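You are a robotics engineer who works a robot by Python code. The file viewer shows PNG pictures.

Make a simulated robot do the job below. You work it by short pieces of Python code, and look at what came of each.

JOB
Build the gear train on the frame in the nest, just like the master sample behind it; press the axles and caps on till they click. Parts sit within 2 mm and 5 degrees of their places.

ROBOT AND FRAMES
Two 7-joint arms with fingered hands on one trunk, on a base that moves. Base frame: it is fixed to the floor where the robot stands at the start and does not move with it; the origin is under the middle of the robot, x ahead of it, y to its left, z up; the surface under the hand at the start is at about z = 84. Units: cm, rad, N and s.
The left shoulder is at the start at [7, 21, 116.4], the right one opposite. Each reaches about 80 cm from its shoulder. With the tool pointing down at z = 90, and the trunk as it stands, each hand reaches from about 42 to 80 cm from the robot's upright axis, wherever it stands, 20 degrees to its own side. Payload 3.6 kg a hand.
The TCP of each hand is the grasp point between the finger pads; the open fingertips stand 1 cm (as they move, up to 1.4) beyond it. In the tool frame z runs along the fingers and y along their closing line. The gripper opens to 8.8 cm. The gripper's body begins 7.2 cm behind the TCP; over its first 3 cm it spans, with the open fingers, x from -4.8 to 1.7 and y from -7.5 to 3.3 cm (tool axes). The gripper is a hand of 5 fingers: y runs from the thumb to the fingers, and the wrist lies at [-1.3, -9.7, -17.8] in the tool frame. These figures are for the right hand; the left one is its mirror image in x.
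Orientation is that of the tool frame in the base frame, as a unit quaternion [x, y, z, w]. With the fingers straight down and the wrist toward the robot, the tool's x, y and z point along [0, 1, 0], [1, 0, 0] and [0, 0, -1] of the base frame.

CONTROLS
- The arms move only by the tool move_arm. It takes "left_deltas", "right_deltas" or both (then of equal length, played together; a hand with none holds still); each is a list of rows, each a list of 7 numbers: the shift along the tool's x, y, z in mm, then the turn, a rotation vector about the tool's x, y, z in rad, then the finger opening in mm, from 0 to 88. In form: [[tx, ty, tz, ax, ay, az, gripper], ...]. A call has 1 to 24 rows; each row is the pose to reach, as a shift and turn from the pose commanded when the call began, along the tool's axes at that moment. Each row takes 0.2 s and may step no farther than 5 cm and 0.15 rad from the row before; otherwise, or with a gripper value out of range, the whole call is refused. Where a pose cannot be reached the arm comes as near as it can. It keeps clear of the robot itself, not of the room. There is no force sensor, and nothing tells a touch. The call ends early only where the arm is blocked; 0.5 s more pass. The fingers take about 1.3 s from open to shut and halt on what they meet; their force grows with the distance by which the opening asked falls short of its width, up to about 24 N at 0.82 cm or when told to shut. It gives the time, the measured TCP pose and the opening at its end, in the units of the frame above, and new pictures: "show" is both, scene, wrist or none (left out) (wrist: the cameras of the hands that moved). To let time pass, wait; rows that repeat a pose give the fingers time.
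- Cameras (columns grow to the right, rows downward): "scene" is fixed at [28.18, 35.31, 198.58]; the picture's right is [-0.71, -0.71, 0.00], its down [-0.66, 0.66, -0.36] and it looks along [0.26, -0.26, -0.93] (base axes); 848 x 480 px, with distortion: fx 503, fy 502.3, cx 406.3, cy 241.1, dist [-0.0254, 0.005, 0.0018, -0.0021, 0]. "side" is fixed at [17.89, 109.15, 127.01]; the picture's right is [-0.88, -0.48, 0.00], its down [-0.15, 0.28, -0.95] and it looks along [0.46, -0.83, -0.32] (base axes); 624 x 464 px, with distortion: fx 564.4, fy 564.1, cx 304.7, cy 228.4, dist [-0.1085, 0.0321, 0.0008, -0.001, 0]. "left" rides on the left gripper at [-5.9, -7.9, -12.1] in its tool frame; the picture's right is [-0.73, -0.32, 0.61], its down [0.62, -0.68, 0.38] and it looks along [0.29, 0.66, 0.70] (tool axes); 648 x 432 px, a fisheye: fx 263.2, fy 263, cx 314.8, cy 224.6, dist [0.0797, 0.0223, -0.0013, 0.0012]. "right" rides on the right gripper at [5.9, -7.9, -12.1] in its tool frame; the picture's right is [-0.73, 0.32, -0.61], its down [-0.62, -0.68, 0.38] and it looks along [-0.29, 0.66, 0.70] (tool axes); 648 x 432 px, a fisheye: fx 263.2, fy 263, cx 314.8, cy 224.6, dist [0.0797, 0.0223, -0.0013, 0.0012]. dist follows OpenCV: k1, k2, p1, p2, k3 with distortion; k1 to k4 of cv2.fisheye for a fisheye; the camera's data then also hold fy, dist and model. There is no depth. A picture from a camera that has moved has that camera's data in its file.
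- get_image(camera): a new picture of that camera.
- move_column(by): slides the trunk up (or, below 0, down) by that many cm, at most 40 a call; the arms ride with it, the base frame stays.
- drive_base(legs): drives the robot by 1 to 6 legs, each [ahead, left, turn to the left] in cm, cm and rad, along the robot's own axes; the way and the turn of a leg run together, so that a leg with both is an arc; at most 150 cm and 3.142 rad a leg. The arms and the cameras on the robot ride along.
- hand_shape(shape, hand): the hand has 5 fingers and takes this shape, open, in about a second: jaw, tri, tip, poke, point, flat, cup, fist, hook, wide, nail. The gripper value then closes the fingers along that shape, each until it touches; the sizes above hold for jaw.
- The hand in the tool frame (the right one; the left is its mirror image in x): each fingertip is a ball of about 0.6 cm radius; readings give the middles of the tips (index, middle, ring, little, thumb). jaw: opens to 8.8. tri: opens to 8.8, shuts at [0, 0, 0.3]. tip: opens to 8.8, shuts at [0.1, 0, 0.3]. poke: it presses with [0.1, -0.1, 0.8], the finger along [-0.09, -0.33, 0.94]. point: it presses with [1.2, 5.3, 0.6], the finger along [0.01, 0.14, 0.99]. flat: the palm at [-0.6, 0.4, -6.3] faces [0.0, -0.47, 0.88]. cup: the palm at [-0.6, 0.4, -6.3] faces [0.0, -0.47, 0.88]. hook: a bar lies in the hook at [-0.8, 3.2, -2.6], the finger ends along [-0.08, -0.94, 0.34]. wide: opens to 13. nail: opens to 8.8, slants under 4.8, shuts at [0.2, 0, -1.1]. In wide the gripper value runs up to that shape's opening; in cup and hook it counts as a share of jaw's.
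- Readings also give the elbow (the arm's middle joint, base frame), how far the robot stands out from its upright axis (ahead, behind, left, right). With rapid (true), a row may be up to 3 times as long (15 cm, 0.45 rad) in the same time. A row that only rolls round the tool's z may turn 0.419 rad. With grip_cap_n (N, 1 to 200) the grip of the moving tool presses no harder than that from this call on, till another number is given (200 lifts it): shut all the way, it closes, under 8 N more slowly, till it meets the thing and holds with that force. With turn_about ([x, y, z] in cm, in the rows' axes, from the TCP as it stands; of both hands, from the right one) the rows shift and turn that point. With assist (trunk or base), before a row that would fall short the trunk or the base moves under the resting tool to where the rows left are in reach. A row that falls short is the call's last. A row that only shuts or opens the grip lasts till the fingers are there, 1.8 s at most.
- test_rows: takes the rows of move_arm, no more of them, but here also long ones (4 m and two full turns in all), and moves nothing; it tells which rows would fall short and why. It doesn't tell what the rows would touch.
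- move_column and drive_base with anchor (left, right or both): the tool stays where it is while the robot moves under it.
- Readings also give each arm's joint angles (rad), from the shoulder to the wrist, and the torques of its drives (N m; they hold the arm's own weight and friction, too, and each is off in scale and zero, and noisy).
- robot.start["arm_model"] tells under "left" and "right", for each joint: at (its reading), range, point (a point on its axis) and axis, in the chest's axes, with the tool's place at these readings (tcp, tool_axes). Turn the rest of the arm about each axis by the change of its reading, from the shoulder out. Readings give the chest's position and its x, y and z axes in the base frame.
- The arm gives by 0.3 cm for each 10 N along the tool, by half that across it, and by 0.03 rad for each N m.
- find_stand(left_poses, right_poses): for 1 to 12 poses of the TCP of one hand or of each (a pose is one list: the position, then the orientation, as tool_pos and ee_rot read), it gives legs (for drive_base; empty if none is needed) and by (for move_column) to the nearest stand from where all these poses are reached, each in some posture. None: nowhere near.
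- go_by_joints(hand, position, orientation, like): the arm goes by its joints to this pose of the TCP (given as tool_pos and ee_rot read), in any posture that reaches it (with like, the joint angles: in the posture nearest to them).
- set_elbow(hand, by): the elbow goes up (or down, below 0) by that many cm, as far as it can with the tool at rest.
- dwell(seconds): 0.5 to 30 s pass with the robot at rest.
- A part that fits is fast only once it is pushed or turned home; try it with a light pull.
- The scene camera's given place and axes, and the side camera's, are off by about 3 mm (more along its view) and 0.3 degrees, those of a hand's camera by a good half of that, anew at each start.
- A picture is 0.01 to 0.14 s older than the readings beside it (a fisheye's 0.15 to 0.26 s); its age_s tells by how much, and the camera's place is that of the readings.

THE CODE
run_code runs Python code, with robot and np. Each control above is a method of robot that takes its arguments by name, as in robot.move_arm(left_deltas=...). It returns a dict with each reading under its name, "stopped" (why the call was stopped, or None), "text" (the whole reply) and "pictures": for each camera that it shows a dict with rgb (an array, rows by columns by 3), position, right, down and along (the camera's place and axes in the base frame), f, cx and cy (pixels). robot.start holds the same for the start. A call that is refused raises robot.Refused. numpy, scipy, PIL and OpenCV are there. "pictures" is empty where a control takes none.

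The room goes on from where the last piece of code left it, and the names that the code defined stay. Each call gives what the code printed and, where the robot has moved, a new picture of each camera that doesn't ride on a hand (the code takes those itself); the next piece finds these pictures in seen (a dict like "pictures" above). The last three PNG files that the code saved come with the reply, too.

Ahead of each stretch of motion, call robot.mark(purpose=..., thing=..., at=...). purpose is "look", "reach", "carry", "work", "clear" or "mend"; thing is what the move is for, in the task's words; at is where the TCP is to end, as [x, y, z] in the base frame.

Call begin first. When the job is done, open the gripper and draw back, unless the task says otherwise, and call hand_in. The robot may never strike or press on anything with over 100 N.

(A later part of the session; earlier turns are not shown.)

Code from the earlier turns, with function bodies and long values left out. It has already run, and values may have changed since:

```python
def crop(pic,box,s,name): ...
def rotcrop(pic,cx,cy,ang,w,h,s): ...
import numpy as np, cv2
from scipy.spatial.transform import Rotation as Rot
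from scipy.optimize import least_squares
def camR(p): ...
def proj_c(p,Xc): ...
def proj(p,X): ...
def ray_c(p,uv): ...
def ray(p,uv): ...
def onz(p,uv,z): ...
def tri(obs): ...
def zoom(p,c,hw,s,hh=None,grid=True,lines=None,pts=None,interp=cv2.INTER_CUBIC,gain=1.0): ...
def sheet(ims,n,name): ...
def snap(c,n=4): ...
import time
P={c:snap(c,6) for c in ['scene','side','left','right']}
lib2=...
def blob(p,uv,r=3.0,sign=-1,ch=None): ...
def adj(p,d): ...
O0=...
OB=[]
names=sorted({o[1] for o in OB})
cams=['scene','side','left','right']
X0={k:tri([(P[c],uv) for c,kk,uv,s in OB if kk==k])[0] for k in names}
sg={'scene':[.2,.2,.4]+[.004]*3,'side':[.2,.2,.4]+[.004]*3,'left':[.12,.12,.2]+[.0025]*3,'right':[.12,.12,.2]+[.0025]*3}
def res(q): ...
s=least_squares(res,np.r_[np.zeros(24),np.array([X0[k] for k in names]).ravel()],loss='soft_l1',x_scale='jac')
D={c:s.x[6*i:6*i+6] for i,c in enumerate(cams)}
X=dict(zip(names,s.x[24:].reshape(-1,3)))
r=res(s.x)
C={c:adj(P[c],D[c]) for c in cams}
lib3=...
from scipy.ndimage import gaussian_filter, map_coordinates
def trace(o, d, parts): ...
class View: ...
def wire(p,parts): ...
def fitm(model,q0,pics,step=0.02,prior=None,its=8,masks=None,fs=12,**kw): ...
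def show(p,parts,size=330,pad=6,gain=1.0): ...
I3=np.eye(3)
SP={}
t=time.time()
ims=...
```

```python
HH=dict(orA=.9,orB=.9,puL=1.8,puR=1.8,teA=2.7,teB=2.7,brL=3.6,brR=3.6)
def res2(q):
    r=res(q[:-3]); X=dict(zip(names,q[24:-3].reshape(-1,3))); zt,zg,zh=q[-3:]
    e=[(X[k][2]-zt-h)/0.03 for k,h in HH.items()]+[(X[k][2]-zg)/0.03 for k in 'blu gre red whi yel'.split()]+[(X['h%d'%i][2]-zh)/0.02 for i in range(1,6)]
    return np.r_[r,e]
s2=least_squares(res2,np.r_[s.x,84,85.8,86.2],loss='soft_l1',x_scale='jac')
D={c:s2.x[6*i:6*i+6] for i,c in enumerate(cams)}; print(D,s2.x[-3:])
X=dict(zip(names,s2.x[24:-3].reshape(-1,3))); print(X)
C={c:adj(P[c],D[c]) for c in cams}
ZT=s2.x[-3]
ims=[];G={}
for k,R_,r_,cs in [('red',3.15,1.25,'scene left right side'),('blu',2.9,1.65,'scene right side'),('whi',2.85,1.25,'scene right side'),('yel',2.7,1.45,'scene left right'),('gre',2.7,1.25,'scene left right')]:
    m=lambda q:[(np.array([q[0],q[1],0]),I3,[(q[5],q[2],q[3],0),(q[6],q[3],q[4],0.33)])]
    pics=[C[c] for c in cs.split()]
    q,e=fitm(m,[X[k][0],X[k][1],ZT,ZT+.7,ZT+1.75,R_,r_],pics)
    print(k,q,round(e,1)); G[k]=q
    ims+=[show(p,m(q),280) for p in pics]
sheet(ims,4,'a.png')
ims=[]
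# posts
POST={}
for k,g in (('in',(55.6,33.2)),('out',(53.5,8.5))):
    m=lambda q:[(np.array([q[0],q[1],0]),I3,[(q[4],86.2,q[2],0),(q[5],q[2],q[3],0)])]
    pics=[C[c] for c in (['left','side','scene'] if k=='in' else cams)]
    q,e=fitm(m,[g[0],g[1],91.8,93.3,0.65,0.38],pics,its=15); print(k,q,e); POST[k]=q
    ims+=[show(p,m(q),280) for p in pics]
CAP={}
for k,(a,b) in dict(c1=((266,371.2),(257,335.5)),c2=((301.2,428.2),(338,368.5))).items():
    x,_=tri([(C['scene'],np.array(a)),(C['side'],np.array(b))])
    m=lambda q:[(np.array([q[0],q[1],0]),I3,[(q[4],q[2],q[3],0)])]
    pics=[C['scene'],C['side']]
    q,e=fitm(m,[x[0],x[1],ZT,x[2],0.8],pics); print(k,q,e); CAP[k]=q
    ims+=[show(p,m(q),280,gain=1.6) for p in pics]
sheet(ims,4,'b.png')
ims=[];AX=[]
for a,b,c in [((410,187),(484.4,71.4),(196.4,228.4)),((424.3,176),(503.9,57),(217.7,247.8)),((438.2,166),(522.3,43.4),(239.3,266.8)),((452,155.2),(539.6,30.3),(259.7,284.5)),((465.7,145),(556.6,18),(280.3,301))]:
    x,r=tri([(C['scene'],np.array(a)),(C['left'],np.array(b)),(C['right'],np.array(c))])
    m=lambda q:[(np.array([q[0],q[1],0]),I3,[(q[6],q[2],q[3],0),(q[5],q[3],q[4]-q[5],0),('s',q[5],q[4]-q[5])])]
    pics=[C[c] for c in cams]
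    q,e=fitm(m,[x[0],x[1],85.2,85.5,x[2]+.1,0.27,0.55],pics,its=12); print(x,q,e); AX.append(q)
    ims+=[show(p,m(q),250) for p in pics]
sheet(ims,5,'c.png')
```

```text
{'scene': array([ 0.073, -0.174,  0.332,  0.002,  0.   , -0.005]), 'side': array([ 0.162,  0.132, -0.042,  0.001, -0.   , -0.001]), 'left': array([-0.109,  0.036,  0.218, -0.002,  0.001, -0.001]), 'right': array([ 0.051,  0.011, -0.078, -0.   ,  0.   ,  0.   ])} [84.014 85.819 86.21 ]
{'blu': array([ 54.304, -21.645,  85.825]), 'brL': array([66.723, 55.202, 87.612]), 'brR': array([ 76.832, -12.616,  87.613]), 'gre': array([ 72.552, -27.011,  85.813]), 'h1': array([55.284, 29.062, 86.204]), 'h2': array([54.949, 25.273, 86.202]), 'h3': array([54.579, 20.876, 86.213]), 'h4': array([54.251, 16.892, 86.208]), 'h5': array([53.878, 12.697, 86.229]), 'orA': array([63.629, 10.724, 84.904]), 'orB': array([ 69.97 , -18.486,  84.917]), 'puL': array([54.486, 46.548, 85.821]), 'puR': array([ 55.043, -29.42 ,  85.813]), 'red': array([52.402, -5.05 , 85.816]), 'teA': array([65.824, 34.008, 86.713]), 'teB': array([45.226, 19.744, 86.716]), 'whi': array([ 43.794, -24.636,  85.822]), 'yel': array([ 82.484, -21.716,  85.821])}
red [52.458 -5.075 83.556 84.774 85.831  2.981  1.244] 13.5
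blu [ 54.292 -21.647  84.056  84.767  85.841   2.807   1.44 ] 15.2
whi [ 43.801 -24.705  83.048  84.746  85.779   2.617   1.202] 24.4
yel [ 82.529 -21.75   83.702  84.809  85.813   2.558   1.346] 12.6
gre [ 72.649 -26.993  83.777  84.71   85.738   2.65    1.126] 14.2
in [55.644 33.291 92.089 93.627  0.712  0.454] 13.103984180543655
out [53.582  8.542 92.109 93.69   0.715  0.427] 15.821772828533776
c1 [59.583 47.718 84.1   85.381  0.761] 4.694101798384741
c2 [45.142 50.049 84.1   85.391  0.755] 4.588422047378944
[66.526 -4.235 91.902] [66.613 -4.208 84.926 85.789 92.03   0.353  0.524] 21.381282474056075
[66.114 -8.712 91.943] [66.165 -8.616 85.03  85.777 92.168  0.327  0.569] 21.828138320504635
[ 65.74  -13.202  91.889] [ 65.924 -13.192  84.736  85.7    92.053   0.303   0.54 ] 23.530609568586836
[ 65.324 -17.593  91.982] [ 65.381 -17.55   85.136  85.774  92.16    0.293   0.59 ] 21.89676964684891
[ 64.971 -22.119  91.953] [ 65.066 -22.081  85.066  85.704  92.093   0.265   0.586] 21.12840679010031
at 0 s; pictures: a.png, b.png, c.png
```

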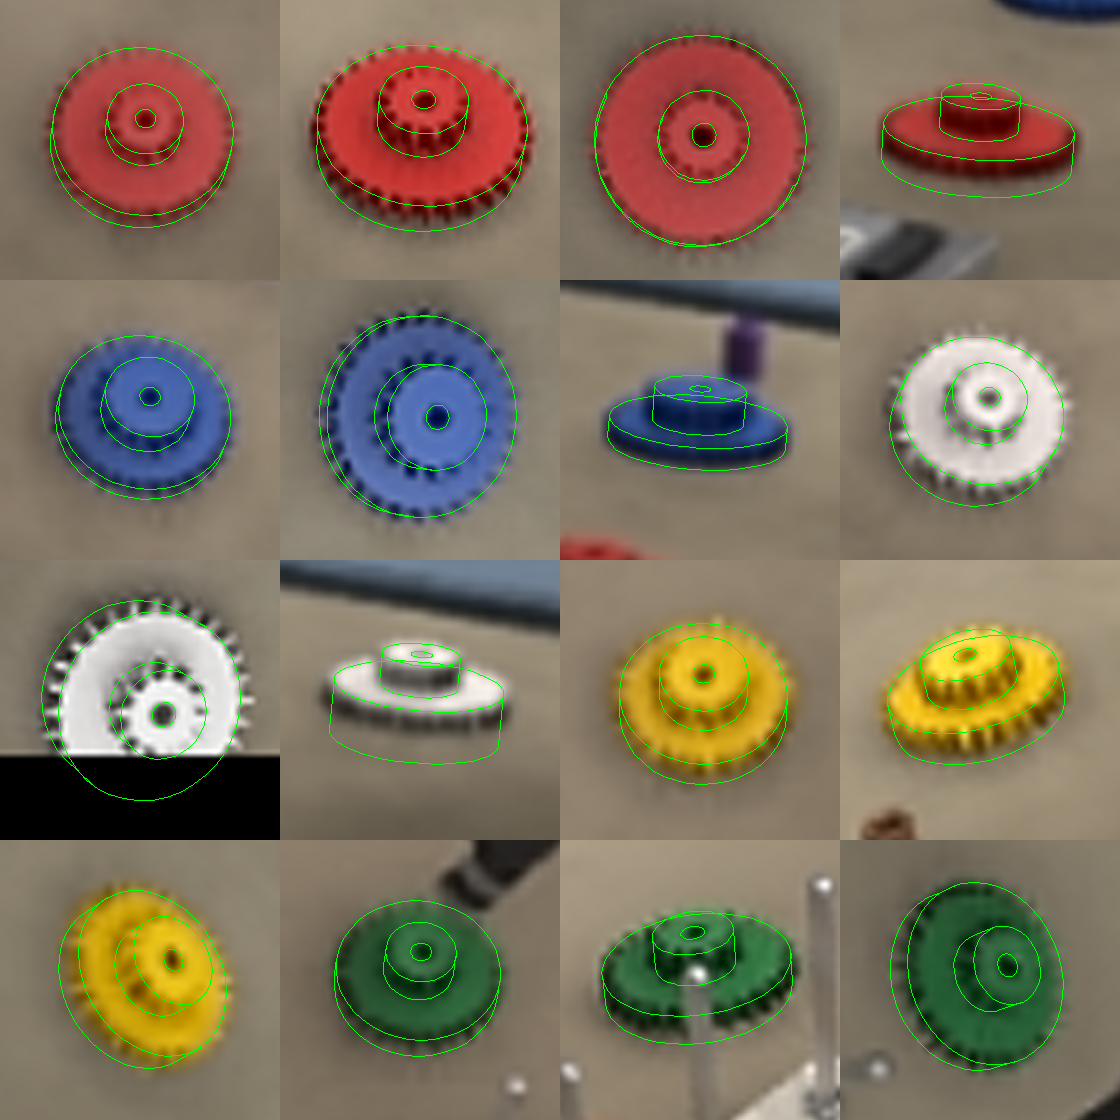

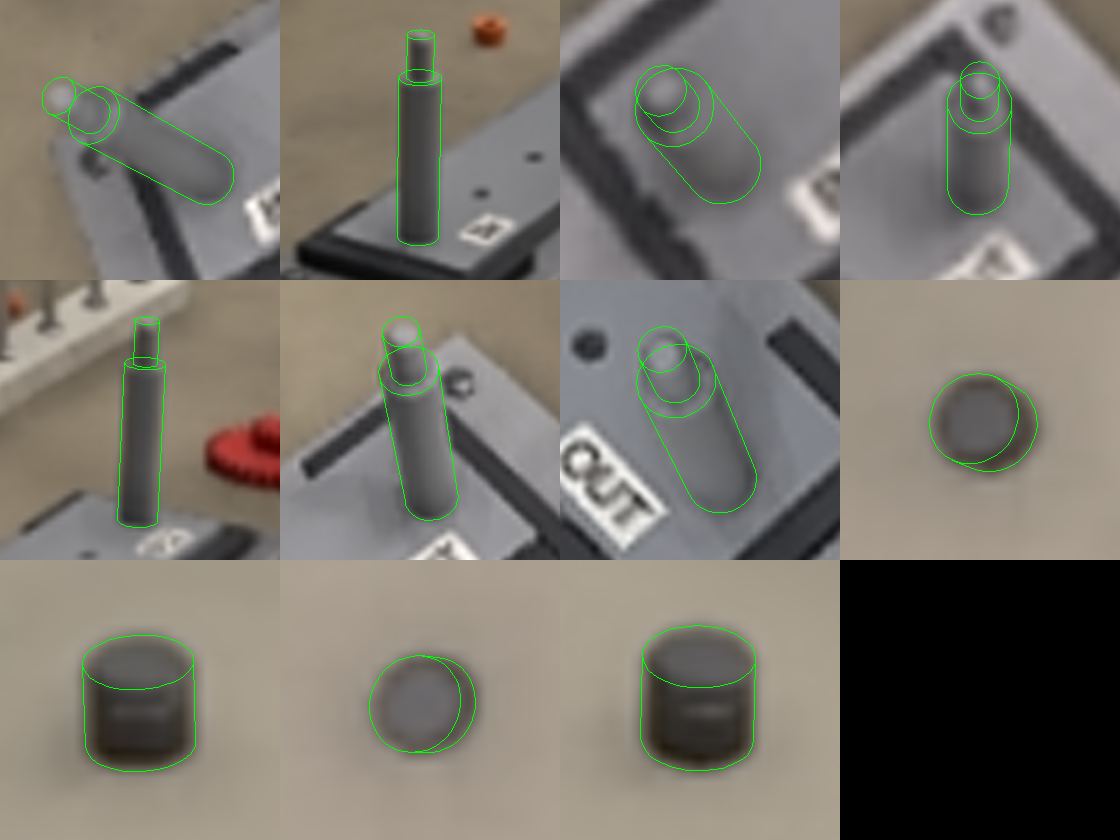

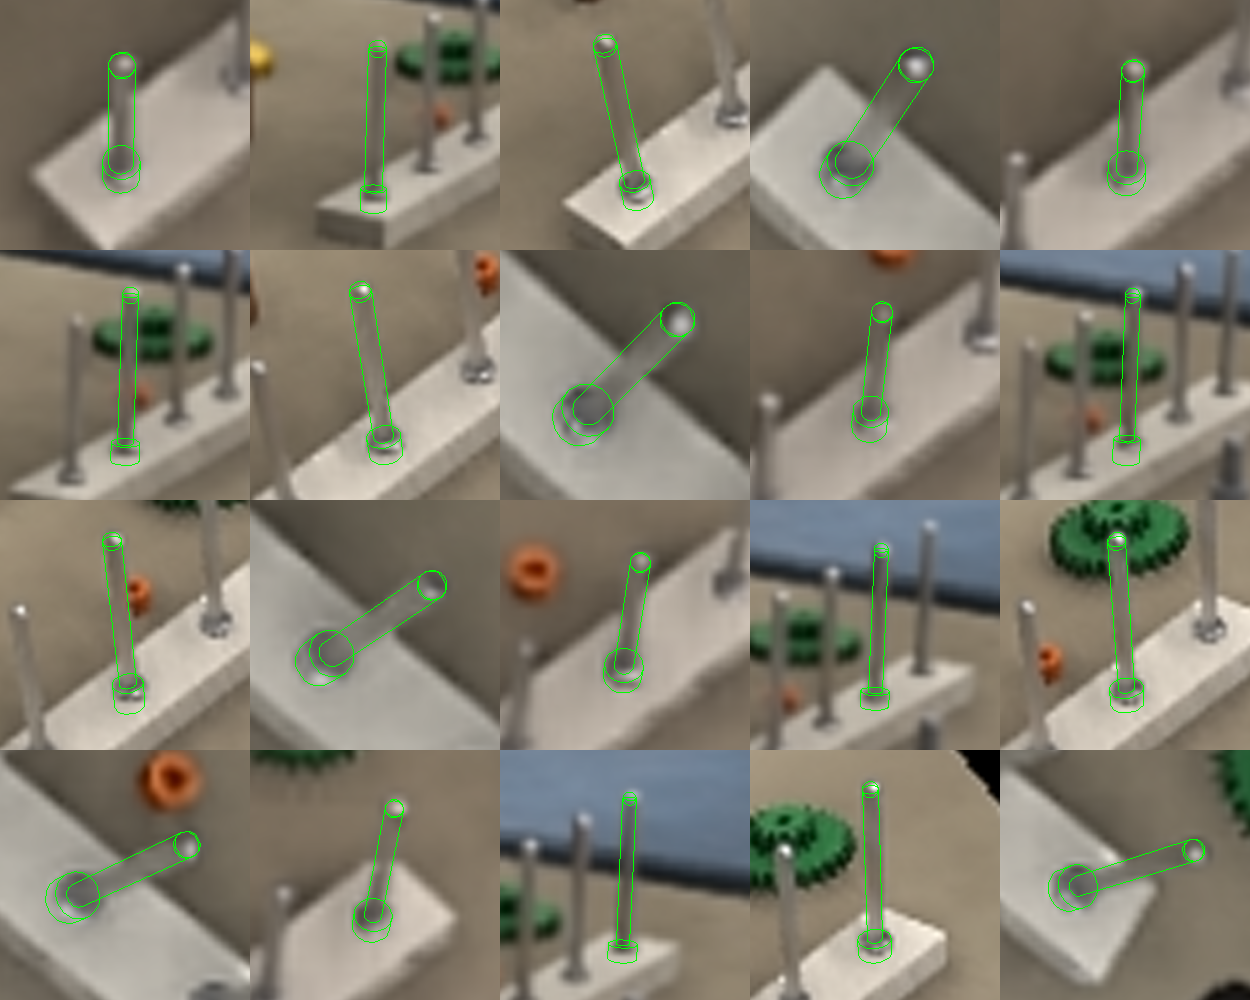

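```python
A=np.array
print('rack corners')
print(tri([(C['scene'],A([399.3,199.4])),(C['left'],A([476.4,101.2])),(C['right'],A([184.7,228.2])),(C['side'],A([345.5,231.2]))]))
print(tri([(C['scene'],A([408,208.2])),(C['left'],A([488.7,108.8])),(C['right'],A([171.8,241.5])),(C['side'],A([357.7,233.7]))]))
print('plate')
for a,b in [((149.5,375.3),(80,355.3)),((154.6,382.7),(89.8,359.5)),((259.8,302),(224.5,289)),((254.3,295.3),(215,286))]:
    print(tri([(C['scene'],A(a)),(C['side'],A(b))]))
print(tri([(C['scene'],A([252.5,302.6])),(C['right'],A([46.5,70.6]))]))
ph=[(157.6,374.5),(174.5,361.8),(189,350.8),(206,337.8),(221.2,326.3),(237.1,314.2),(252.5,302.6)]
PH=A([onz(C['scene'],A(u),86.2) for u in ph]); print(PH, np.linalg.norm(np.diff(PH,axis=0),axis=1))
F=A([POST['in'][:2]]+[X['h%d'%i][:2] for i in range(1,6)]+[POST['out'][:2]]); print(np.linalg.norm(np.diff(F,axis=0),axis=1))
print('yaw plate',np.degrees(np.arctan2(*(PH[0]-PH[-1])[:2])),'frame',np.degrees(np.arctan2(*(F[0]-F[-1])[:2])))
print('table edge',onz(C['scene'],A([[583,210],[280,470],[403,40],[42,281]]),84))
print('base front',onz(C['scene'],A([[460,420],[520,340]]),25))
print('master',onz(C['scene'],A([[262,272],[361,199]]),84))
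q=[.7071,.7071,0,0]
print(robot.find_stand(right_poses=[[82.5,-21.7,85.7]+q,[43.8,-24.6,85.7]+q,[55.3,29,88]+q,[55.3,29,97]+q,[76.8,-12.6,87]+q,[55,-29.4,85.5]+q]))
print(robot.find_stand(right_poses=[[82.5,-21.7,85.7]+q,[43.8,-24.6,85.7]+q,[55.3,29,88]+q,[55.3,29,97]+q],left_poses=[list(PH[3])+q,[45.2,19.7,86]+q,[45.1,50,85]+q,[66.7,55.2,87]+q,[53.6,8.5,96]+q]))
```

```text
rack corners
(array([68.343, -2.33 , 85.383]), [array([ 0.01, -0.06]), array([0.04, 0.16]), array([ 0.03, -0.01]), array([-0.04, -0.12])])
(array([65.024, -2.118, 85.378]), [array([0.18, 0.23]), array([-0.05,  0.49]), array([ 0.63, -0.64]), array([ 0.72, -0.06])])
plate
(array([76.397, 66.041, 86.555]), [array([0.02, 0.  ]), array([-0.01, -0.  ])])
(array([74.302, 66.151, 86.602]), [array([-0.02, -0.01]), array([0.01, 0.01])])
(array([72.069, 38.72 , 86.568]), [array([0.07, 0.03]), array([-0.05, -0.02])])
(array([74.172, 38.611, 86.623]), [array([0.05, 0.02]), array([-0.04, -0.01])])
(array([73.187, 39.972, 86.69 ]), [array([-0.17, -0.28]), array([-0.23,  0.15])])
[[75.437 64.784 86.2  ]
 [75.051 60.55  86.2  ]
 [74.734 56.849 86.2  ]
 [74.376 52.431 86.2  ]
 [74.03  48.434 86.2  ]
 [73.675 44.178 86.2  ]
 [73.304 40.007 86.2  ]] [4.252 3.714 4.433 4.012 4.271 4.187]
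[4.244 3.804 4.412 3.998 4.211 4.165]
yaw plate 4.920854602580646 frame 4.76396175834239
table edge [[ 34.108 -33.228  84.   ]
 [ 42.193  58.631  84.   ]
 [104.466 -39.784  84.   ]
 [114.125  72.398  84.   ]]
base front [[ 19.283  19.832  25.   ]
 [ 22.274 -13.807  25.   ]]
master [[78.434 33.788 84.   ]
 [75.746  3.946 84.   ]]
{'stopped': None, 'text': 'legs: [[22.5, 15.0, 0.0]]\nby: 0.0', 'legs': [[22.5, 15.0, 0.0]], 'by': 0.0, 'pictures': {}}
{'stopped': None, 'text': 'legs: [[22.5, 15.0, 0.0], [0.0, 0.0, 0.262]]\nby: 10.0', 'legs': [[22.5, 15.0, 0.0], [0.0, 0.0, 0.262]], 'by': 10.0, 'pictures': {}}
at 0 s; pictures: scene, side
```

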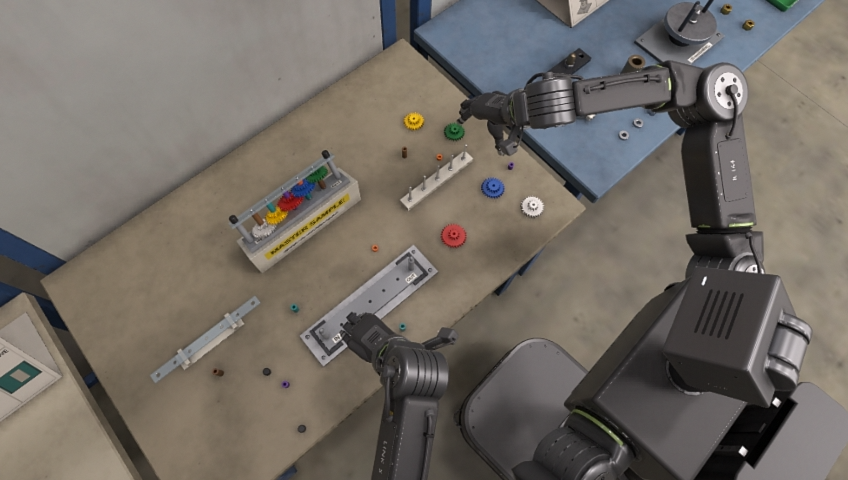

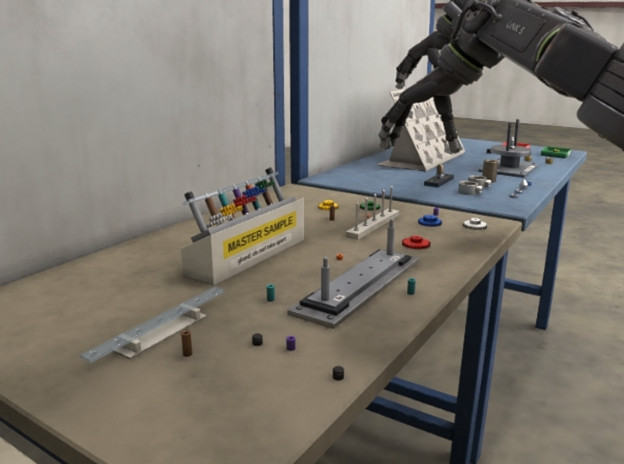

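```python
lib4=r'''
def Rdown(yaw,pitch=0):
    return Rot.from_rotvec([0,0,np.radians(yaw)]).as_matrix()@Rot.from_rotvec([0,-np.radians(pitch),0]).as_matrix()@np.array([[0,1,0],[1,0,0],[0,0,-1.]]).T
def rodr(a,t):
    K=np.array([[0,-a[2],a[1]],[a[2],0,-a[0]],[-a[1],a[0],0]]); return np.eye(3)+np.sin(t)*K+(1-np.cos(t))*K@K
def fk(hand,q,pts=False):
    M=robot.start['arm_model'][hand]; R=np.eye(3); t=np.zeros(3); Pts=[];Ax=[]
    for i in range(7):
        a=np.array(M['axis'][i]); a/=np.linalg.norm(a); p=np.array(M['point'][i]); Ri=rodr(a,q[i]-M['at'][i])
        Pts.append(R@p+t); Ax.append(R@a)
        t=t+R@(p-Ri@p); R=R@Ri
    o=(R@np.array(M['tcp'])+t,R@np.array(M['tool_axes']).T)
    return o+(np.array(Pts),np.array(Ax)) if pts else o
def ik(hand,pos,R,chest,q0=None,head=0):
    M=robot.start['arm_model'][hand]; rg=np.array(M['range']); q0=np.array(M['at'] if q0 is None else q0)
    Rh=rodr([0,0,1],head); pl=Rh.T@(np.array(pos)-chest); Rl=Rh.T@R
    def f(q):
        p,Rr=fk(hand,q); m=np.minimum(q-rg[:,0],rg[:,1]-q)
        return np.r_[p-pl,20*Rot.from_matrix(Rl.T@Rr).as_rotvec(),0.3*np.maximum(0.3-m,0),0.005*(q-q0)]
    s=least_squares(f,np.clip(q0,rg[:,0]+.01,rg[:,1]-.01),bounds=(rg[:,0],rg[:,1]),max_nfev=60)
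    m=np.minimum(s.x-rg[:,0],rg[:,1]-s.x)
    return s.x,np.linalg.norm(f(s.x)[:6]),m.min(),m.argmin()
'''
open('lib4.py','w').write(lib4); exec(lib4)
TR=dict(yel=(82.5,-21.7,85.4),whi=(43.8,-24.6,85.4),h1lo=(55.3,29,88),h1hi=(55.3,29,96),h5=(53.9,12.7,96),brR=(76.8,-12.6,87),puR=(55,-29.4,85.5),ax1=(66.6,-4.2,92),red=(52.4,-5,85.4))
TL=dict(plate=(74.3,52.3,86.5),teB=(45.2,19.7,86),c2=(45.1,50,85),brL=(66.7,55.2,87),out=(53.6,8.5,96),h3=(54.6,20.9,95))
for ch in [(0,0,116.4),(10,5,116.4),(12,6,122),(15,8,124)]:
    print(ch)
    for hand,T in(('right',TR),('left',TL)):
        for k,p in T.items():
            o=[]
            for yaw in(-45,-25,-5,15,35):
                q,e,m,j=ik(hand,p,Rdown(yaw),A(ch)); o.append(f'{yaw}:e{e:.1f} m{m:.2f} j{j} el{q[3]:.1f}')
            print('  ',hand,k.ljust(5),' | '.join(o))
```

```text
right h1hi  -45:e10.3 m0.00 j1 el0.9 | -25:e7.8 m0.00 j1 el0.9 | -5:e5.5 m0.00 j1 el0.9 | 15:e3.6 m0.00 j1 el0.9 | 35:e2.2 m0.00 j1 el0.8
   right h5    -45:e0.9 m0.00 j1 el1.0 | -25:e0.0 m0.06 j1 el1.2 | -5:e0.0 m0.23 j1 el1.4 | 15:e0.0 m0.32 j5 el1.4 | 35:e0.0 m0.48 j5 el1.5
   right brR   -45:e3.8 m0.16 j3 el0.2 | -25:e2.2 m0.16 j3 el0.2 | -5:e1.5 m0.16 j3 el0.2 | 15:e1.8 m0.16 j3 el0.2 | 35:e3.0 m0.16 j3 el0.2
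   right puR   -45:e0.0 m0.24 j5 el1.8 | -25:e0.0 m0.31 j5 el1.8 | -5:e0.0 m0.57 j5 el1.8 | 15:e0.0 m0.70 j5 el1.7 | 35:e0.0 m0.80 j5 el1.6
   right ax1   -45:e0.0 m0.18 j5 el0.8 | -25:e0.0 m0.30 j5 el1.0 | -5:e0.0 m0.37 j5 el1.2 | 15:e0.0 m0.58 j5 el1.2 | 35:e0.0 m0.64 j5 el1.1
   right red   -45:e0.0 m0.19 j5 el1.6 | -25:e0.0 m0.25 j5 el1.7 | -5:e0.0 m0.30 j5 el1.8 | 15:e0.0 m0.40 j5 el1.8 | 35:e0.0 m0.65 j2 el1.8
   left plate -45:e10.1 m0.16 j3 el0.2 | -25:e8.0 m0.16 j3 el0.2 | -5:e6.2 m0.16 j3 el0.2 | 15:e5.0 m0.16 j3 el0.2 | 35:e4.7 m0.16 j3 el0.2
   left teB   -45:e0.0 m0.44 j3 el2.1 | -25:e0.0 m0.34 j3 el2.2 | -5:e0.0 m0.28 j3 el2.2 | 15:e0.0 m0.21 j5 el2.2 | 35:e0.0 m0.10 j5 el2.2
   left c2    -45:e0.0 m0.45 j4 el1.3 | -25:e0.0 m0.34 j2 el1.5 | -5:e0.0 m0.30 j2 el1.7 | 15:e0.0 m0.30 j2 el1.8 | 35:e0.0 m0.30 j2 el1.8
   left brL   -45:e6.7 m0.16 j3 el0.2 | -25:e4.4 m0.16 j3 el0.2 | -5:e2.4 m0.16 j3 el0.2 | 15:e0.9 m0.16 j3 el0.2 | 35:e0.3 m0.16 j3 el0.2
   left out   -45:e0.0 m0.62 j2 el1.8 | -25:e0.0 m0.53 j5 el1.9 | -5:e0.0 m0.31 j5 el1.9 | 15:e0.0 m0.30 j5 el1.9 | 35:e0.0 m0.23 j2 el1.8
   left h3    -45:e0.0 m0.64 j2 el1.8 | -25:e0.0 m0.55 j2 el1.9 | -5:e0.0 m0.47 j5 el1.9 | 15:e0.0 m0.30 j5 el2.0 | 35:e0.0 m0.21 j5 el1.9
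(10, 5, 116.4)
   right yel   -45:e0.0 m0.37 j5 el0.5 | -25:e0.0 m0.51 j5 el0.7 | -5:e0.0 m0.67 j5 el0.7 | 15:e0.0 m0.54 j3 el0.6 | 35:e0.9 m0.16 j3 el0.2
   right whi   -45:e1.7 m0.00 j5 el2.5 | -25:e1.1 m0.00 j3 el2.5 | -5:e0.5 m0.00 j3 el2.5 | 15:e0.0 m0.05 j3 el2.5 | 35:e0.0 m0.15 j3 el2.4
   right h1lo  -45:e6.6 m0.00 j1 el1.2 | -25:e4.1 m0.00 j1 el1.2 | -5:e1.2 m0.00 j1 el1.2 | 15:e0.0 m0.04 j1 el1.2 | 35:e0.0 m0.18 j1 el1.3
   right h1hi  -45:e6.4 m0.00 j1 el1.2 | -25:e3.9 m0.00 j1 el1.2 | -5:e1.1 m0.00 j1 el1.2 | 15:e0.0 m0.05 j1 el1.3 | 35:e0.0 m0.18 j1 el1.4
   right h5    -45:e0.0 m0.05 j1 el1.6 | -25:e0.0 m0.17 j1 el1.8 | -5:e0.0 m0.30 j5 el1.9 | 15:e0.0 m0.30 j5 el2.0 | 35:e0.0 m0.33 j5 el2.0
   right brR   -45:e0.0 m0.28 j5 el1.1 | -25:e0.0 m0.32 j5 el1.2 | -5:e0.0 m0.46 j5 el1.3 | 15:e0.0 m0.64 j5 el1.2 | 35:e0.0 m0.56 j5 el1.1
   right puR   -45:e0.0 m0.12 j5 el2.1 | -25:e0.0 m0.30 j5 el2.2 | -5:e0.0 m0.39 j3 el2.1 | 15:e0.0 m0.45 j2 el2.0 | 35:e0.0 m0.54 j2 el1.9
   right ax1   -45:e0.0 m0.20 j5 el1.6 | -25:e0.0 m0.29 j5 el1.7 | -5:e0.0 m0.30 j5 el1.8 | 15:e0.0 m0.40 j5 el1.8 | 35:e0.0 m0.67 j5 el1.7
   right red   -45:e0.0 m0.13 j2 el2.1 | -25:e0.0 m0.14 j2 el2.2 | -5:e0.0 m0.19 j5 el2.3 | 15:e0.0 m0.25 j3 el2.3 | 35:e0.0 m0.29 j3 el2.2
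   left plate -45:e2.1 m0.16 j3 el0.2 | -25:e0.0 m0.34 j3 el0.4 | -5:e0.0 m0.77 j5 el0.8 | 15:e0.0 m0.73 j2 el1.0 | 35:e0.0 m0.62 j2 el1.0
   left teB   -45:e0.0 m0.07 j3 el2.4 | -25:e0.2 m0.00 j3 el2.5 | -5:e0.8 m0.00 j3 el2.5 | 15:e0.2 m0.00 j3 el2.5 | 35:e0.0 m0.00 j5 el2.4
   left c2    -45:e0.0 m0.30 j2 el1.8 | -25:e0.0 m0.30 j2 el2.0 | -5:e0.0 m0.30 j2 el2.1 | 15:e0.0 m0.32 j3 el2.2 | 35:e0.0 m0.26 j3 el2.3
   left brL   -45:e0.0 m0.31 j5 el0.6 | -25:e0.0 m0.60 j4 el1.0 | -5:e0.0 m0.65 j2 el1.2 | 15:e0.0 m0.46 j2 el1.3 | 35:e0.0 m0.46 j2 el1.4
   left out   -45:e0.0 m0.32 j3 el2.2 | -25:e0.0 m0.27 j3 el2.2 | -5:e0.0 m0.28 j3 el2.2 | 15:e0.0 m0.29 j2 el2.2 | 35:e0.0 m0.24 j2 el2.1
   left h3    -45:e0.0 m0.31 j3 el2.2 | -25:e0.0 m0.22 j3 el2.3 | -5:e0.0 m0.17 j3 el2.3 | 15:e0.0 m0.19 j3 el2.3 | 35:e0.0 m0.15 j2 el2.3
(12, 6, 122)
   right yel   -45:e0.0 m0.44 j5 el0.6 | -25:e0.0 m0.62 j5 el0.8 | -5:e0.0 m0.73 j3 el0.8 | 15:e0.0 m0.57 j3 el0.6 | 35:e0.7 m0.16 j3 el0.2
   right whi   -45:e1.0 m0.00 j5 el2.4 | -25:e0.0 m0.05 j3 el2.5 | -5:e0.0 m0.08 j3 el2.4 | 15:e0.0 m0.15 j3 el2.4 | 35:e0.0 m0.24 j3 el2.3
   right h1lo  -45:e6.2 m0.00 j1 el1.2 | -25:e3.7 m0.00 j1 el1.2 | -5:e0.8 m0.00 j5 el1.2 | 15:e0.0 m0.07 j1 el1.3 | 35:e0.0 m0.21 j1 el1.3
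   right h1hi  -45:e6.1 m0.00 j1 el1.3 | -25:e3.6 m0.00 j1 el1.3 | -5:e0.8 m0.00 j1 el1.3 | 15:e0.0 m0.06 j1 el1.4 | 35:e0.0 m0.21 j1 el1.5
   right h5    -45:e0.0 m0.05 j1 el1.7 | -25:e0.0 m0.15 j1 el1.8 | -5:e0.0 m0.27 j1 el2.0 | 15:e0.0 m0.30 j5 el2.0 | 35:e0.0 m0.33 j5 el2.0
   right brR   -45:e0.0 m0.28 j5 el1.1 | -25:e0.0 m0.35 j5 el1.2 | -5:e0.0 m0.59 j5 el1.3 | 15:e0.0 m0.70 j5 el1.2 | 35:e0.0 m0.66 j5 el1.1
   right puR   -45:e0.0 m0.17 j5 el2.1 | -25:e0.0 m0.36 j5 el2.1 | -5:e0.0 m0.45 j3 el2.1 | 15:e0.0 m0.53 j3 el2.0 | 35:e0.0 m0.44 j2 el1.9
   right ax1   -45:e0.0 m0.19 j5 el1.6 | -25:e0.0 m0.27 j5 el1.8 | -5:e0.0 m0.30 j5 el1.8 | 15:e0.0 m0.49 j5 el1.8 | 35:e0.0 m0.64 j5 el1.8
   right red   -45:e0.0 m0.05 j5 el2.1 | -25:e0.0 m0.09 j5 el2.2 | -5:e0.0 m0.12 j5 el2.2 | 15:e0.0 m0.29 j3 el2.2 | 35:e0.0 m0.33 j3 el2.2
   left plate -45:e1.6 m0.16 j3 el0.2 | -25:e0.0 m0.52 j3 el0.6 | -5:e0.0 m0.71 j2 el0.9 | 15:e0.0 m0.56 j2 el1.0 | 35:e0.0 m0.55 j2 el1.1
   left teB   -45:e0.0 m0.13 j3 el2.4 | -25:e0.0 m0.07 j3 el2.4 | -5:e0.0 m0.04 j5 el2.5 | 15:e0.7 m0.00 j5 el2.4 | 35:e0.4 m0.00 j5 el2.4
   left c2    -45:e0.0 m0.30 j2 el1.8 | -25:e0.0 m0.30 j2 el1.9 | -5:e0.0 m0.30 j2 el2.1 | 15:e0.0 m0.30 j2 el2.2 | 35:e0.0 m0.30 j2 el2.2
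   left brL   -45:e0.0 m0.39 j4 el0.7 | -25:e0.0 m0.53 j4 el1.0 | -5:e0.0 m0.62 j2 el1.2 | 15:e0.0 m0.40 j2 el1.4 | 35:e0.0 m0.44 j2 el1.4
   left out   -45:e0.0 m0.30 j3 el2.2 | -25:e0.0 m0.25 j3 el2.3 | -5:e0.0 m0.27 j3 el2.2 | 15:e0.0 m0.24 j2 el2.2 | 35:e0.0 m0.21 j2 el2.1
   left h3    -45:e0.0 m0.27 j3 el2.2 | -25:e0.0 m0.19 j3 el2.3 | -5:e0.0 m0.15 j3 el2.4 | 15:e0.0 m0.15 j5 el2.3 | 35:e0.0 m0.11 j2 el2.3
(15, 8, 124)
   right yel   -45:e0.0 m0.40 j5 el0.8 | -25:e0.0 m0.64 j5 el1.0 | -5:e0.0 m0.81 j2 el1.0 | 15:e0.0 m0.79 j3 el0.8 | 35:e0.0 m0.45 j3 el0.5
   right whi   -45:e0.7 m0.00 j5 el2.4 | -25:e0.0 m0.07 j3 el2.4 | -5:e0.0 m0.11 j3 el2.4 | 15:e0.0 m0.18 j3 el2.3 | 35:e0.0 m0.27 j3 el2.2
   right h1lo  -45:e5.4 m0.00 j1 el1.3 | -25:e3.1 m0.00 j1 el1.3 | -5:e0.3 m0.00 j1 el1.3 | 15:e0.0 m0.10 j1 el1.4 | 35:e0.0 m0.26 j1 el1.5
   right h1hi  -45:e5.3 m0.00 j1 el1.4 | -25:e3.0 m0.00 j1 el1.4 | -5:e0.3 m0.00 j1 el1.4 | 15:e0.0 m0.09 j1 el1.6 | 35:e0.0 m0.25 j1 el1.6
   right h5    -45:e0.0 m0.06 j1 el1.8 | -25:e0.0 m0.14 j1 el2.0 | -5:e0.0 m0.26 j1 el2.1 | 15:e0.0 m0.30 j5 el2.2 | 35:e0.0 m0.30 j5 el2.2
   right brR   -45:e0.0 m0.30 j5 el1.3 | -25:e0.0 m0.37 j5 el1.4 | -5:e0.0 m0.57 j5 el1.4 | 15:e0.0 m0.70 j5 el1.4 | 35:e0.0 m0.68 j5 el1.2
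   right puR   -45:e0.0 m0.20 j5 el2.1 | -25:e0.0 m0.39 j3 el2.1 | -5:e0.0 m0.44 j3 el2.1 | 15:e0.0 m0.35 j2 el2.0 | 35:e0.0 m0.46 j2 el1.9
   right ax1   -45:e0.0 m0.17 j5 el1.8 | -25:e0.0 m0.23 j5 el1.9 | -5:e0.0 m0.30 j5 el1.9 | 15:e0.0 m0.49 j5 el1.9 | 35:e0.0 m0.65 j3 el1.9
   right red   -45:e0.0 m0.00 j5 el2.1 | -25:e0.0 m0.01 j5 el2.2 | -5:e0.0 m0.05 j5 el2.3 | 15:e0.0 m0.24 j3 el2.3 | 35:e0.0 m0.28 j3 el2.2
   left plate -45:e0.0 m0.42 j4 el0.5 | -25:e0.0 m0.70 j4 el0.9 | -5:e0.0 m0.62 j2 el1.1 | 15:e0.0 m0.49 j2 el1.2 | 35:e0.0 m0.51 j2 el1.3
   left teB   -45:e0.0 m0.10 j3 el2.4 | -25:e0.0 m0.06 j3 el2.5 | -5:e0.5 m0.00 j5 el2.5 | 15:e1.8 m0.00 j5 el2.4 | 35:e1.9 m0.00 j6 el2.3
   left c2    -45:e0.0 m0.30 j2 el1.9 | -25:e0.0 m0.30 j2 el2.0 | -5:e0.0 m0.30 j2 el2.1 | 15:e0.0 m0.30 j2 el2.2 | 35:e0.0 m0.25 j3 el2.3
   left brL   -45:e0.0 m0.38 j4 el1.0 | -25:e0.0 m0.53 j4 el1.2 | -5:e0.0 m0.43 j2 el1.4 | 15:e0.0 m0.41 j2 el1.5 | 35:e0.0 m0.43 j2 el1.6
   left out   -45:e0.0 m0.25 j3 el2.3 | -25:e0.0 m0.22 j3 el2.3 | -5:e0.0 m0.25 j3 el2.3 | 15:e0.0 m0.22 j2 el2.2 | 35:e0.0 m0.20 j5 el2.1
   left h3    -45:e0.0 m0.19 j3 el2.3 | -25:e0.0 m0.12 j3 el2.4 | -5:e0.0 m0.09 j3 el2.4 | 15:e0.0 m0.11 j5 el2.4 | 35:e0.0 m0.10 j2 el2.3
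at 0 s; pictures: none, as the robot has not moved
```

```python
TT=[('right','yel',(82.5,-21.7,85.4),[-5,10]),('right','whi',(43.8,-24.6,85.4),[15,35]),('right','h1lo',(55.3,29,88),[20]),('right','h1hi',(55.3,29,96),[20]),('right','red',(52.4,-5,85.4),[20]),('right','h5',(53.9,12.7,96),[20]),
('left','plate',(74.3,52.3,86.5),[-5]),('left','plateS',(54.6,20.9,95),[-5]),('left','teB',(45.2,19.7,86),[-25,-45]),('left','out',(53.6,8.5,96),[-25]),('left','brL',(66.7,55.2,87),[0])]
out=[];t=time.time()
for x in(8,11):
  for y in(6,10,14):
    for hd in(0,8,16):
      for z in(120,126):
        ms=[]
        for hand,k,p,ys in TT:
            b=-9
            for yaw in ys:
                q,e,m,j=ik(hand,p,Rdown(yaw),A([x,y,z]),head=np.radians(hd)); 
                if j==3 and q[3]<1: m=m-.3
                b=max(b,m-e if e>0.02 else m)
            ms.append(b)
        out.append((min(ms),x,y,hd,z,np.round(ms,2)))
out.sort(key=lambda o:-o[0])
print([t_[1] for t_ in TT],time.time()-t)
for o in out[:14]: print(o)
```

```text
['yel', 'whi', 'h1lo', 'h1hi', 'red', 'h5', 'plate', 'plateS', 'teB', 'out', 'brL'] 35.615073442459106
(np.float64(0.22297106772023884), 11, 10, 8, 126, array([0.36, 0.42, 0.3 , 0.3 , 0.32, 0.3 , 0.22, 0.3 , 0.35, 0.44, 0.59]))
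(np.float64(0.20811046802477712), 11, 14, 8, 126, array([0.21, 0.31, 0.3 , 0.3 , 0.33, 0.26, 0.43, 0.3 , 0.38, 0.41, 0.52]))
(np.float64(0.1802365360879148), 11, 6, 8, 120, array([0.8 , 0.18, 0.23, 0.24, 0.18, 0.3 , 0.26, 0.28, 0.2 , 0.39, 0.68]))
(np.float64(0.17713024768232444), 11, 14, 8, 120, array([0.49, 0.39, 0.3 , 0.3 , 0.18, 0.19, 0.72, 0.3 , 0.24, 0.41, 0.53]))
(np.float64(0.16902072469036744), 11, 10, 8, 120, array([0.79, 0.28, 0.3 , 0.3 , 0.17, 0.27, 0.78, 0.3 , 0.21, 0.39, 0.56]))
(np.float64(0.14567090493335755), 11, 14, 0, 120, array([0.15, 0.42, 0.3 , 0.3 , 0.26, 0.3 , 0.61, 0.25, 0.15, 0.35, 0.47]))
(np.float64(0.11568827945073279), 11, 10, 0, 120, array([0.31, 0.31, 0.22, 0.22, 0.26, 0.3 , 0.71, 0.2 , 0.12, 0.35, 0.45]))
(np.float64(0.1073614355654704), 11, 6, 0, 120, array([0.39, 0.22, 0.11, 0.11, 0.28, 0.3 , 0.74, 0.17, 0.11, 0.27, 0.53]))
(np.float64(0.07607890725857103), 11, 10, 16, 120, array([0.79, 0.27, 0.3 , 0.3 , 0.09, 0.15, 0.08, 0.36, 0.31, 0.46, 0.68]))
(np.float64(0.07431972559525502), 11, 14, 16, 120, array([0.82, 0.32, 0.3 , 0.3 , 0.11, 0.07, 0.34, 0.33, 0.34, 0.35, 0.6 ]))
(np.float64(0.053646769364773916), 8, 10, 8, 120, array([0.25, 0.34, 0.3 , 0.3 , 0.26, 0.3 , 0.05, 0.31, 0.31, 0.46, 0.66]))
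(np.float64(0.0249562199675481), 8, 14, 8, 120, array([0.02, 0.33, 0.3 , 0.3 , 0.27, 0.29, 0.33, 0.3 , 0.34, 0.44, 0.58]))
(np.float64(-0.02267488444580873), 11, 6, 0, 126, array([-0.02,  0.3 ,  0.11,  0.11,  0.42,  0.3 ,  0.57,  0.25,  0.26,  0.34,  0.56]))
(np.float64(-0.2655036942097486), 11, 14, 16, 126, array([ 0.47,  0.43,  0.3 ,  0.3 ,  0.26,  0.15, -0.27,  0.34,  0.48,  0.33,  0.6 ]))
at 0 s; pictures: none, as the robot has not moved
```

```python
robot.mark(purpose='reach',thing='axles in the rack (take a stand that reaches all parts)',at=[65,-22,92])
r=robot.drive_base(legs=[[12.0,10.3,0.12]]); print(r['text'])
r=robot.move_column(by=6); print(r['text'])
r=robot.hand_shape(shape='tip',hand='right'); print(r['text'])
LAST=r
P1={c:snap(c,2) for c in cams}
sheet([zoom(P1['right'],(324,216),324,1.7,216),zoom(P1['left'],(324,216),324,1.7,216)],1,'a.png')
```

```text
clock: 2.2
left_tool_pos: [50.31, 43.74, 112.18]
left_ee_rot: [0.663, 0.749, -0.001, 0.0]
left_opening: 8.79
left_shape: jaw
left_fingertips: [[-0.51, 4.93, 0.19], [0.88, 4.98, 0.35], [2.22, 4.99, 0.04], [3.6, 4.81, -1.63], [0.0, -5.05, 0.12]]
left_joint angles: [2.349, 1.351, -1.883, 2.29, 1.471, -1.414, 0.942]
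left_joint torques: [6.23, -6.3, 5.0, -2.38, -0.4, 0.42, -0.03]
left_elbow: [19.73, 62.73, 122.38]
right_tool_pos: [67.76, 6.19, 117.94]
right_ee_rot: [0.664, 0.748, -0.001, 0.0]
right_opening: 8.76
right_shape: jaw
right_fingertips: [[0.5, 4.93, 0.19], [-0.85, 5.05, 0.35], [-2.35, 4.98, 0.03], [-3.6, 4.76, -1.57], [0.02, -5.06, 0.04]]
right_joint angles: [2.124, 0.641, -1.686, 1.705, 1.473, -1.414, 1.077]
right_joint torques: [12.57, -1.37, 5.34, -2.92, -0.31, 0.36, 0.39]
right_elbow: [45.2, -21.99, 130.17]
trunk travel left (down, up): [-70.0, 24.0]
robot x, y, heading: [11.25, 11.14, 0.117]
stands out: [61.7, 26.7, 57.2, 43.7]
chest position: [11.59, 11.37, 116.4]
chest axes: [[0.9929, 0.1191, -0.002], [-0.1191, 0.9929, -0.0003], [0.002, 0.0006, 1.0]]
clock: 3.6
left_tool_pos: [50.32, 43.99, 118.15]
left_ee_rot: [0.663, 0.749, -0.001, 0.0]
left_opening: 8.79
left_shape: jaw
left_fingertips: [[-0.51, 4.93, 0.19], [0.88, 4.98, 0.35], [2.22, 4.99, 0.04], [3.6, 4.81, -1.63], [0.0, -5.05, 0.12]]
left_joint angles: [2.358, 1.351, -1.89, 2.29, 1.473, -1.414, 0.942]
left_joint torques: [7.2, -6.42, 5.52, -1.8, -0.31, 0.29, 0.02]
left_elbow: [19.59, 62.66, 128.63]
right_tool_pos: [67.84, 6.26, 123.95]
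right_ee_rot: [0.664, 0.748, -0.002, 0.0]
right_opening: 8.76
right_shape: jaw
right_fingertips: [[0.5, 4.93, 0.19], [-0.85, 5.05, 0.35], [-2.35, 4.98, 0.03], [-3.6, 4.76, -1.57], [0.02, -5.06, 0.04]]
right_joint angles: [2.124, 0.639, -1.684, 1.703, 1.473, -1.415, 1.077]
right_joint torques: [13.74, -1.12, 5.94, -2.87, -0.25, 0.25, 0.44]
right_elbow: [44.98, -21.74, 135.94]
trunk travel left (down, up): [-76.0, 18.0]
robot x, y, heading: [11.25, 11.14, 0.117]
stands out: [61.8, 26.7, 57.3, 43.6]
chest position: [11.64, 11.57, 122.43]
chest axes: [[0.9929, 0.1191, -0.0026], [-0.1191, 0.9929, -0.0007], [0.0025, 0.001, 1.0]]
clock: 4.5
left_tool_pos: [50.34, 44.0, 118.18]
left_ee_rot: [0.664, 0.748, -0.001, 0.0]
left_opening: 8.79
left_shape: jaw
left_fingertips: [[-0.51, 4.93, 0.19], [0.88, 4.98, 0.35], [2.22, 4.99, 0.04], [3.6, 4.81, -1.63], [0.0, -5.05, 0.12]]
left_joint angles: [2.358, 1.351, -1.89, 2.288, 1.473, -1.414, 0.941]
left_joint torques: [6.73, -5.88, 5.14, -2.05, -0.33, 0.34, 0.0]
left_elbow: [19.59, 62.66, 128.63]
right_tool_pos: [67.82, 6.22, 123.98]
right_ee_rot: [0.664, 0.748, -0.001, 0.0]
right_opening: 8.28
right_shape: tip
right_fingertips: [[-0.03, 4.88, 0.19], [-0.69, -0.3, -3.5], [-2.07, -0.61, -4.39], [-3.06, -0.67, -4.69], [0.02, -5.06, 0.04]]
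right_joint angles: [2.124, 0.641, -1.684, 1.705, 1.473, -1.415, 1.077]
right_joint torques: [13.14, -0.84, 5.47, -2.89, -0.28, 0.31, 0.44]
right_elbow: [44.98, -21.74, 135.94]
trunk travel left (down, up): [-76.0, 18.0]
robot x, y, heading: [11.25, 11.14, 0.117]
stands out: [61.1, 26.7, 57.3, 43.7]
chest position: [11.62, 11.57, 122.43]
chest axes: [[0.9929, 0.1191, -0.0024], [-0.1191, 0.9929, -0.0007], [0.0023, 0.001, 1.0]]
at 5 s; pictures: scene, side, a.png
```

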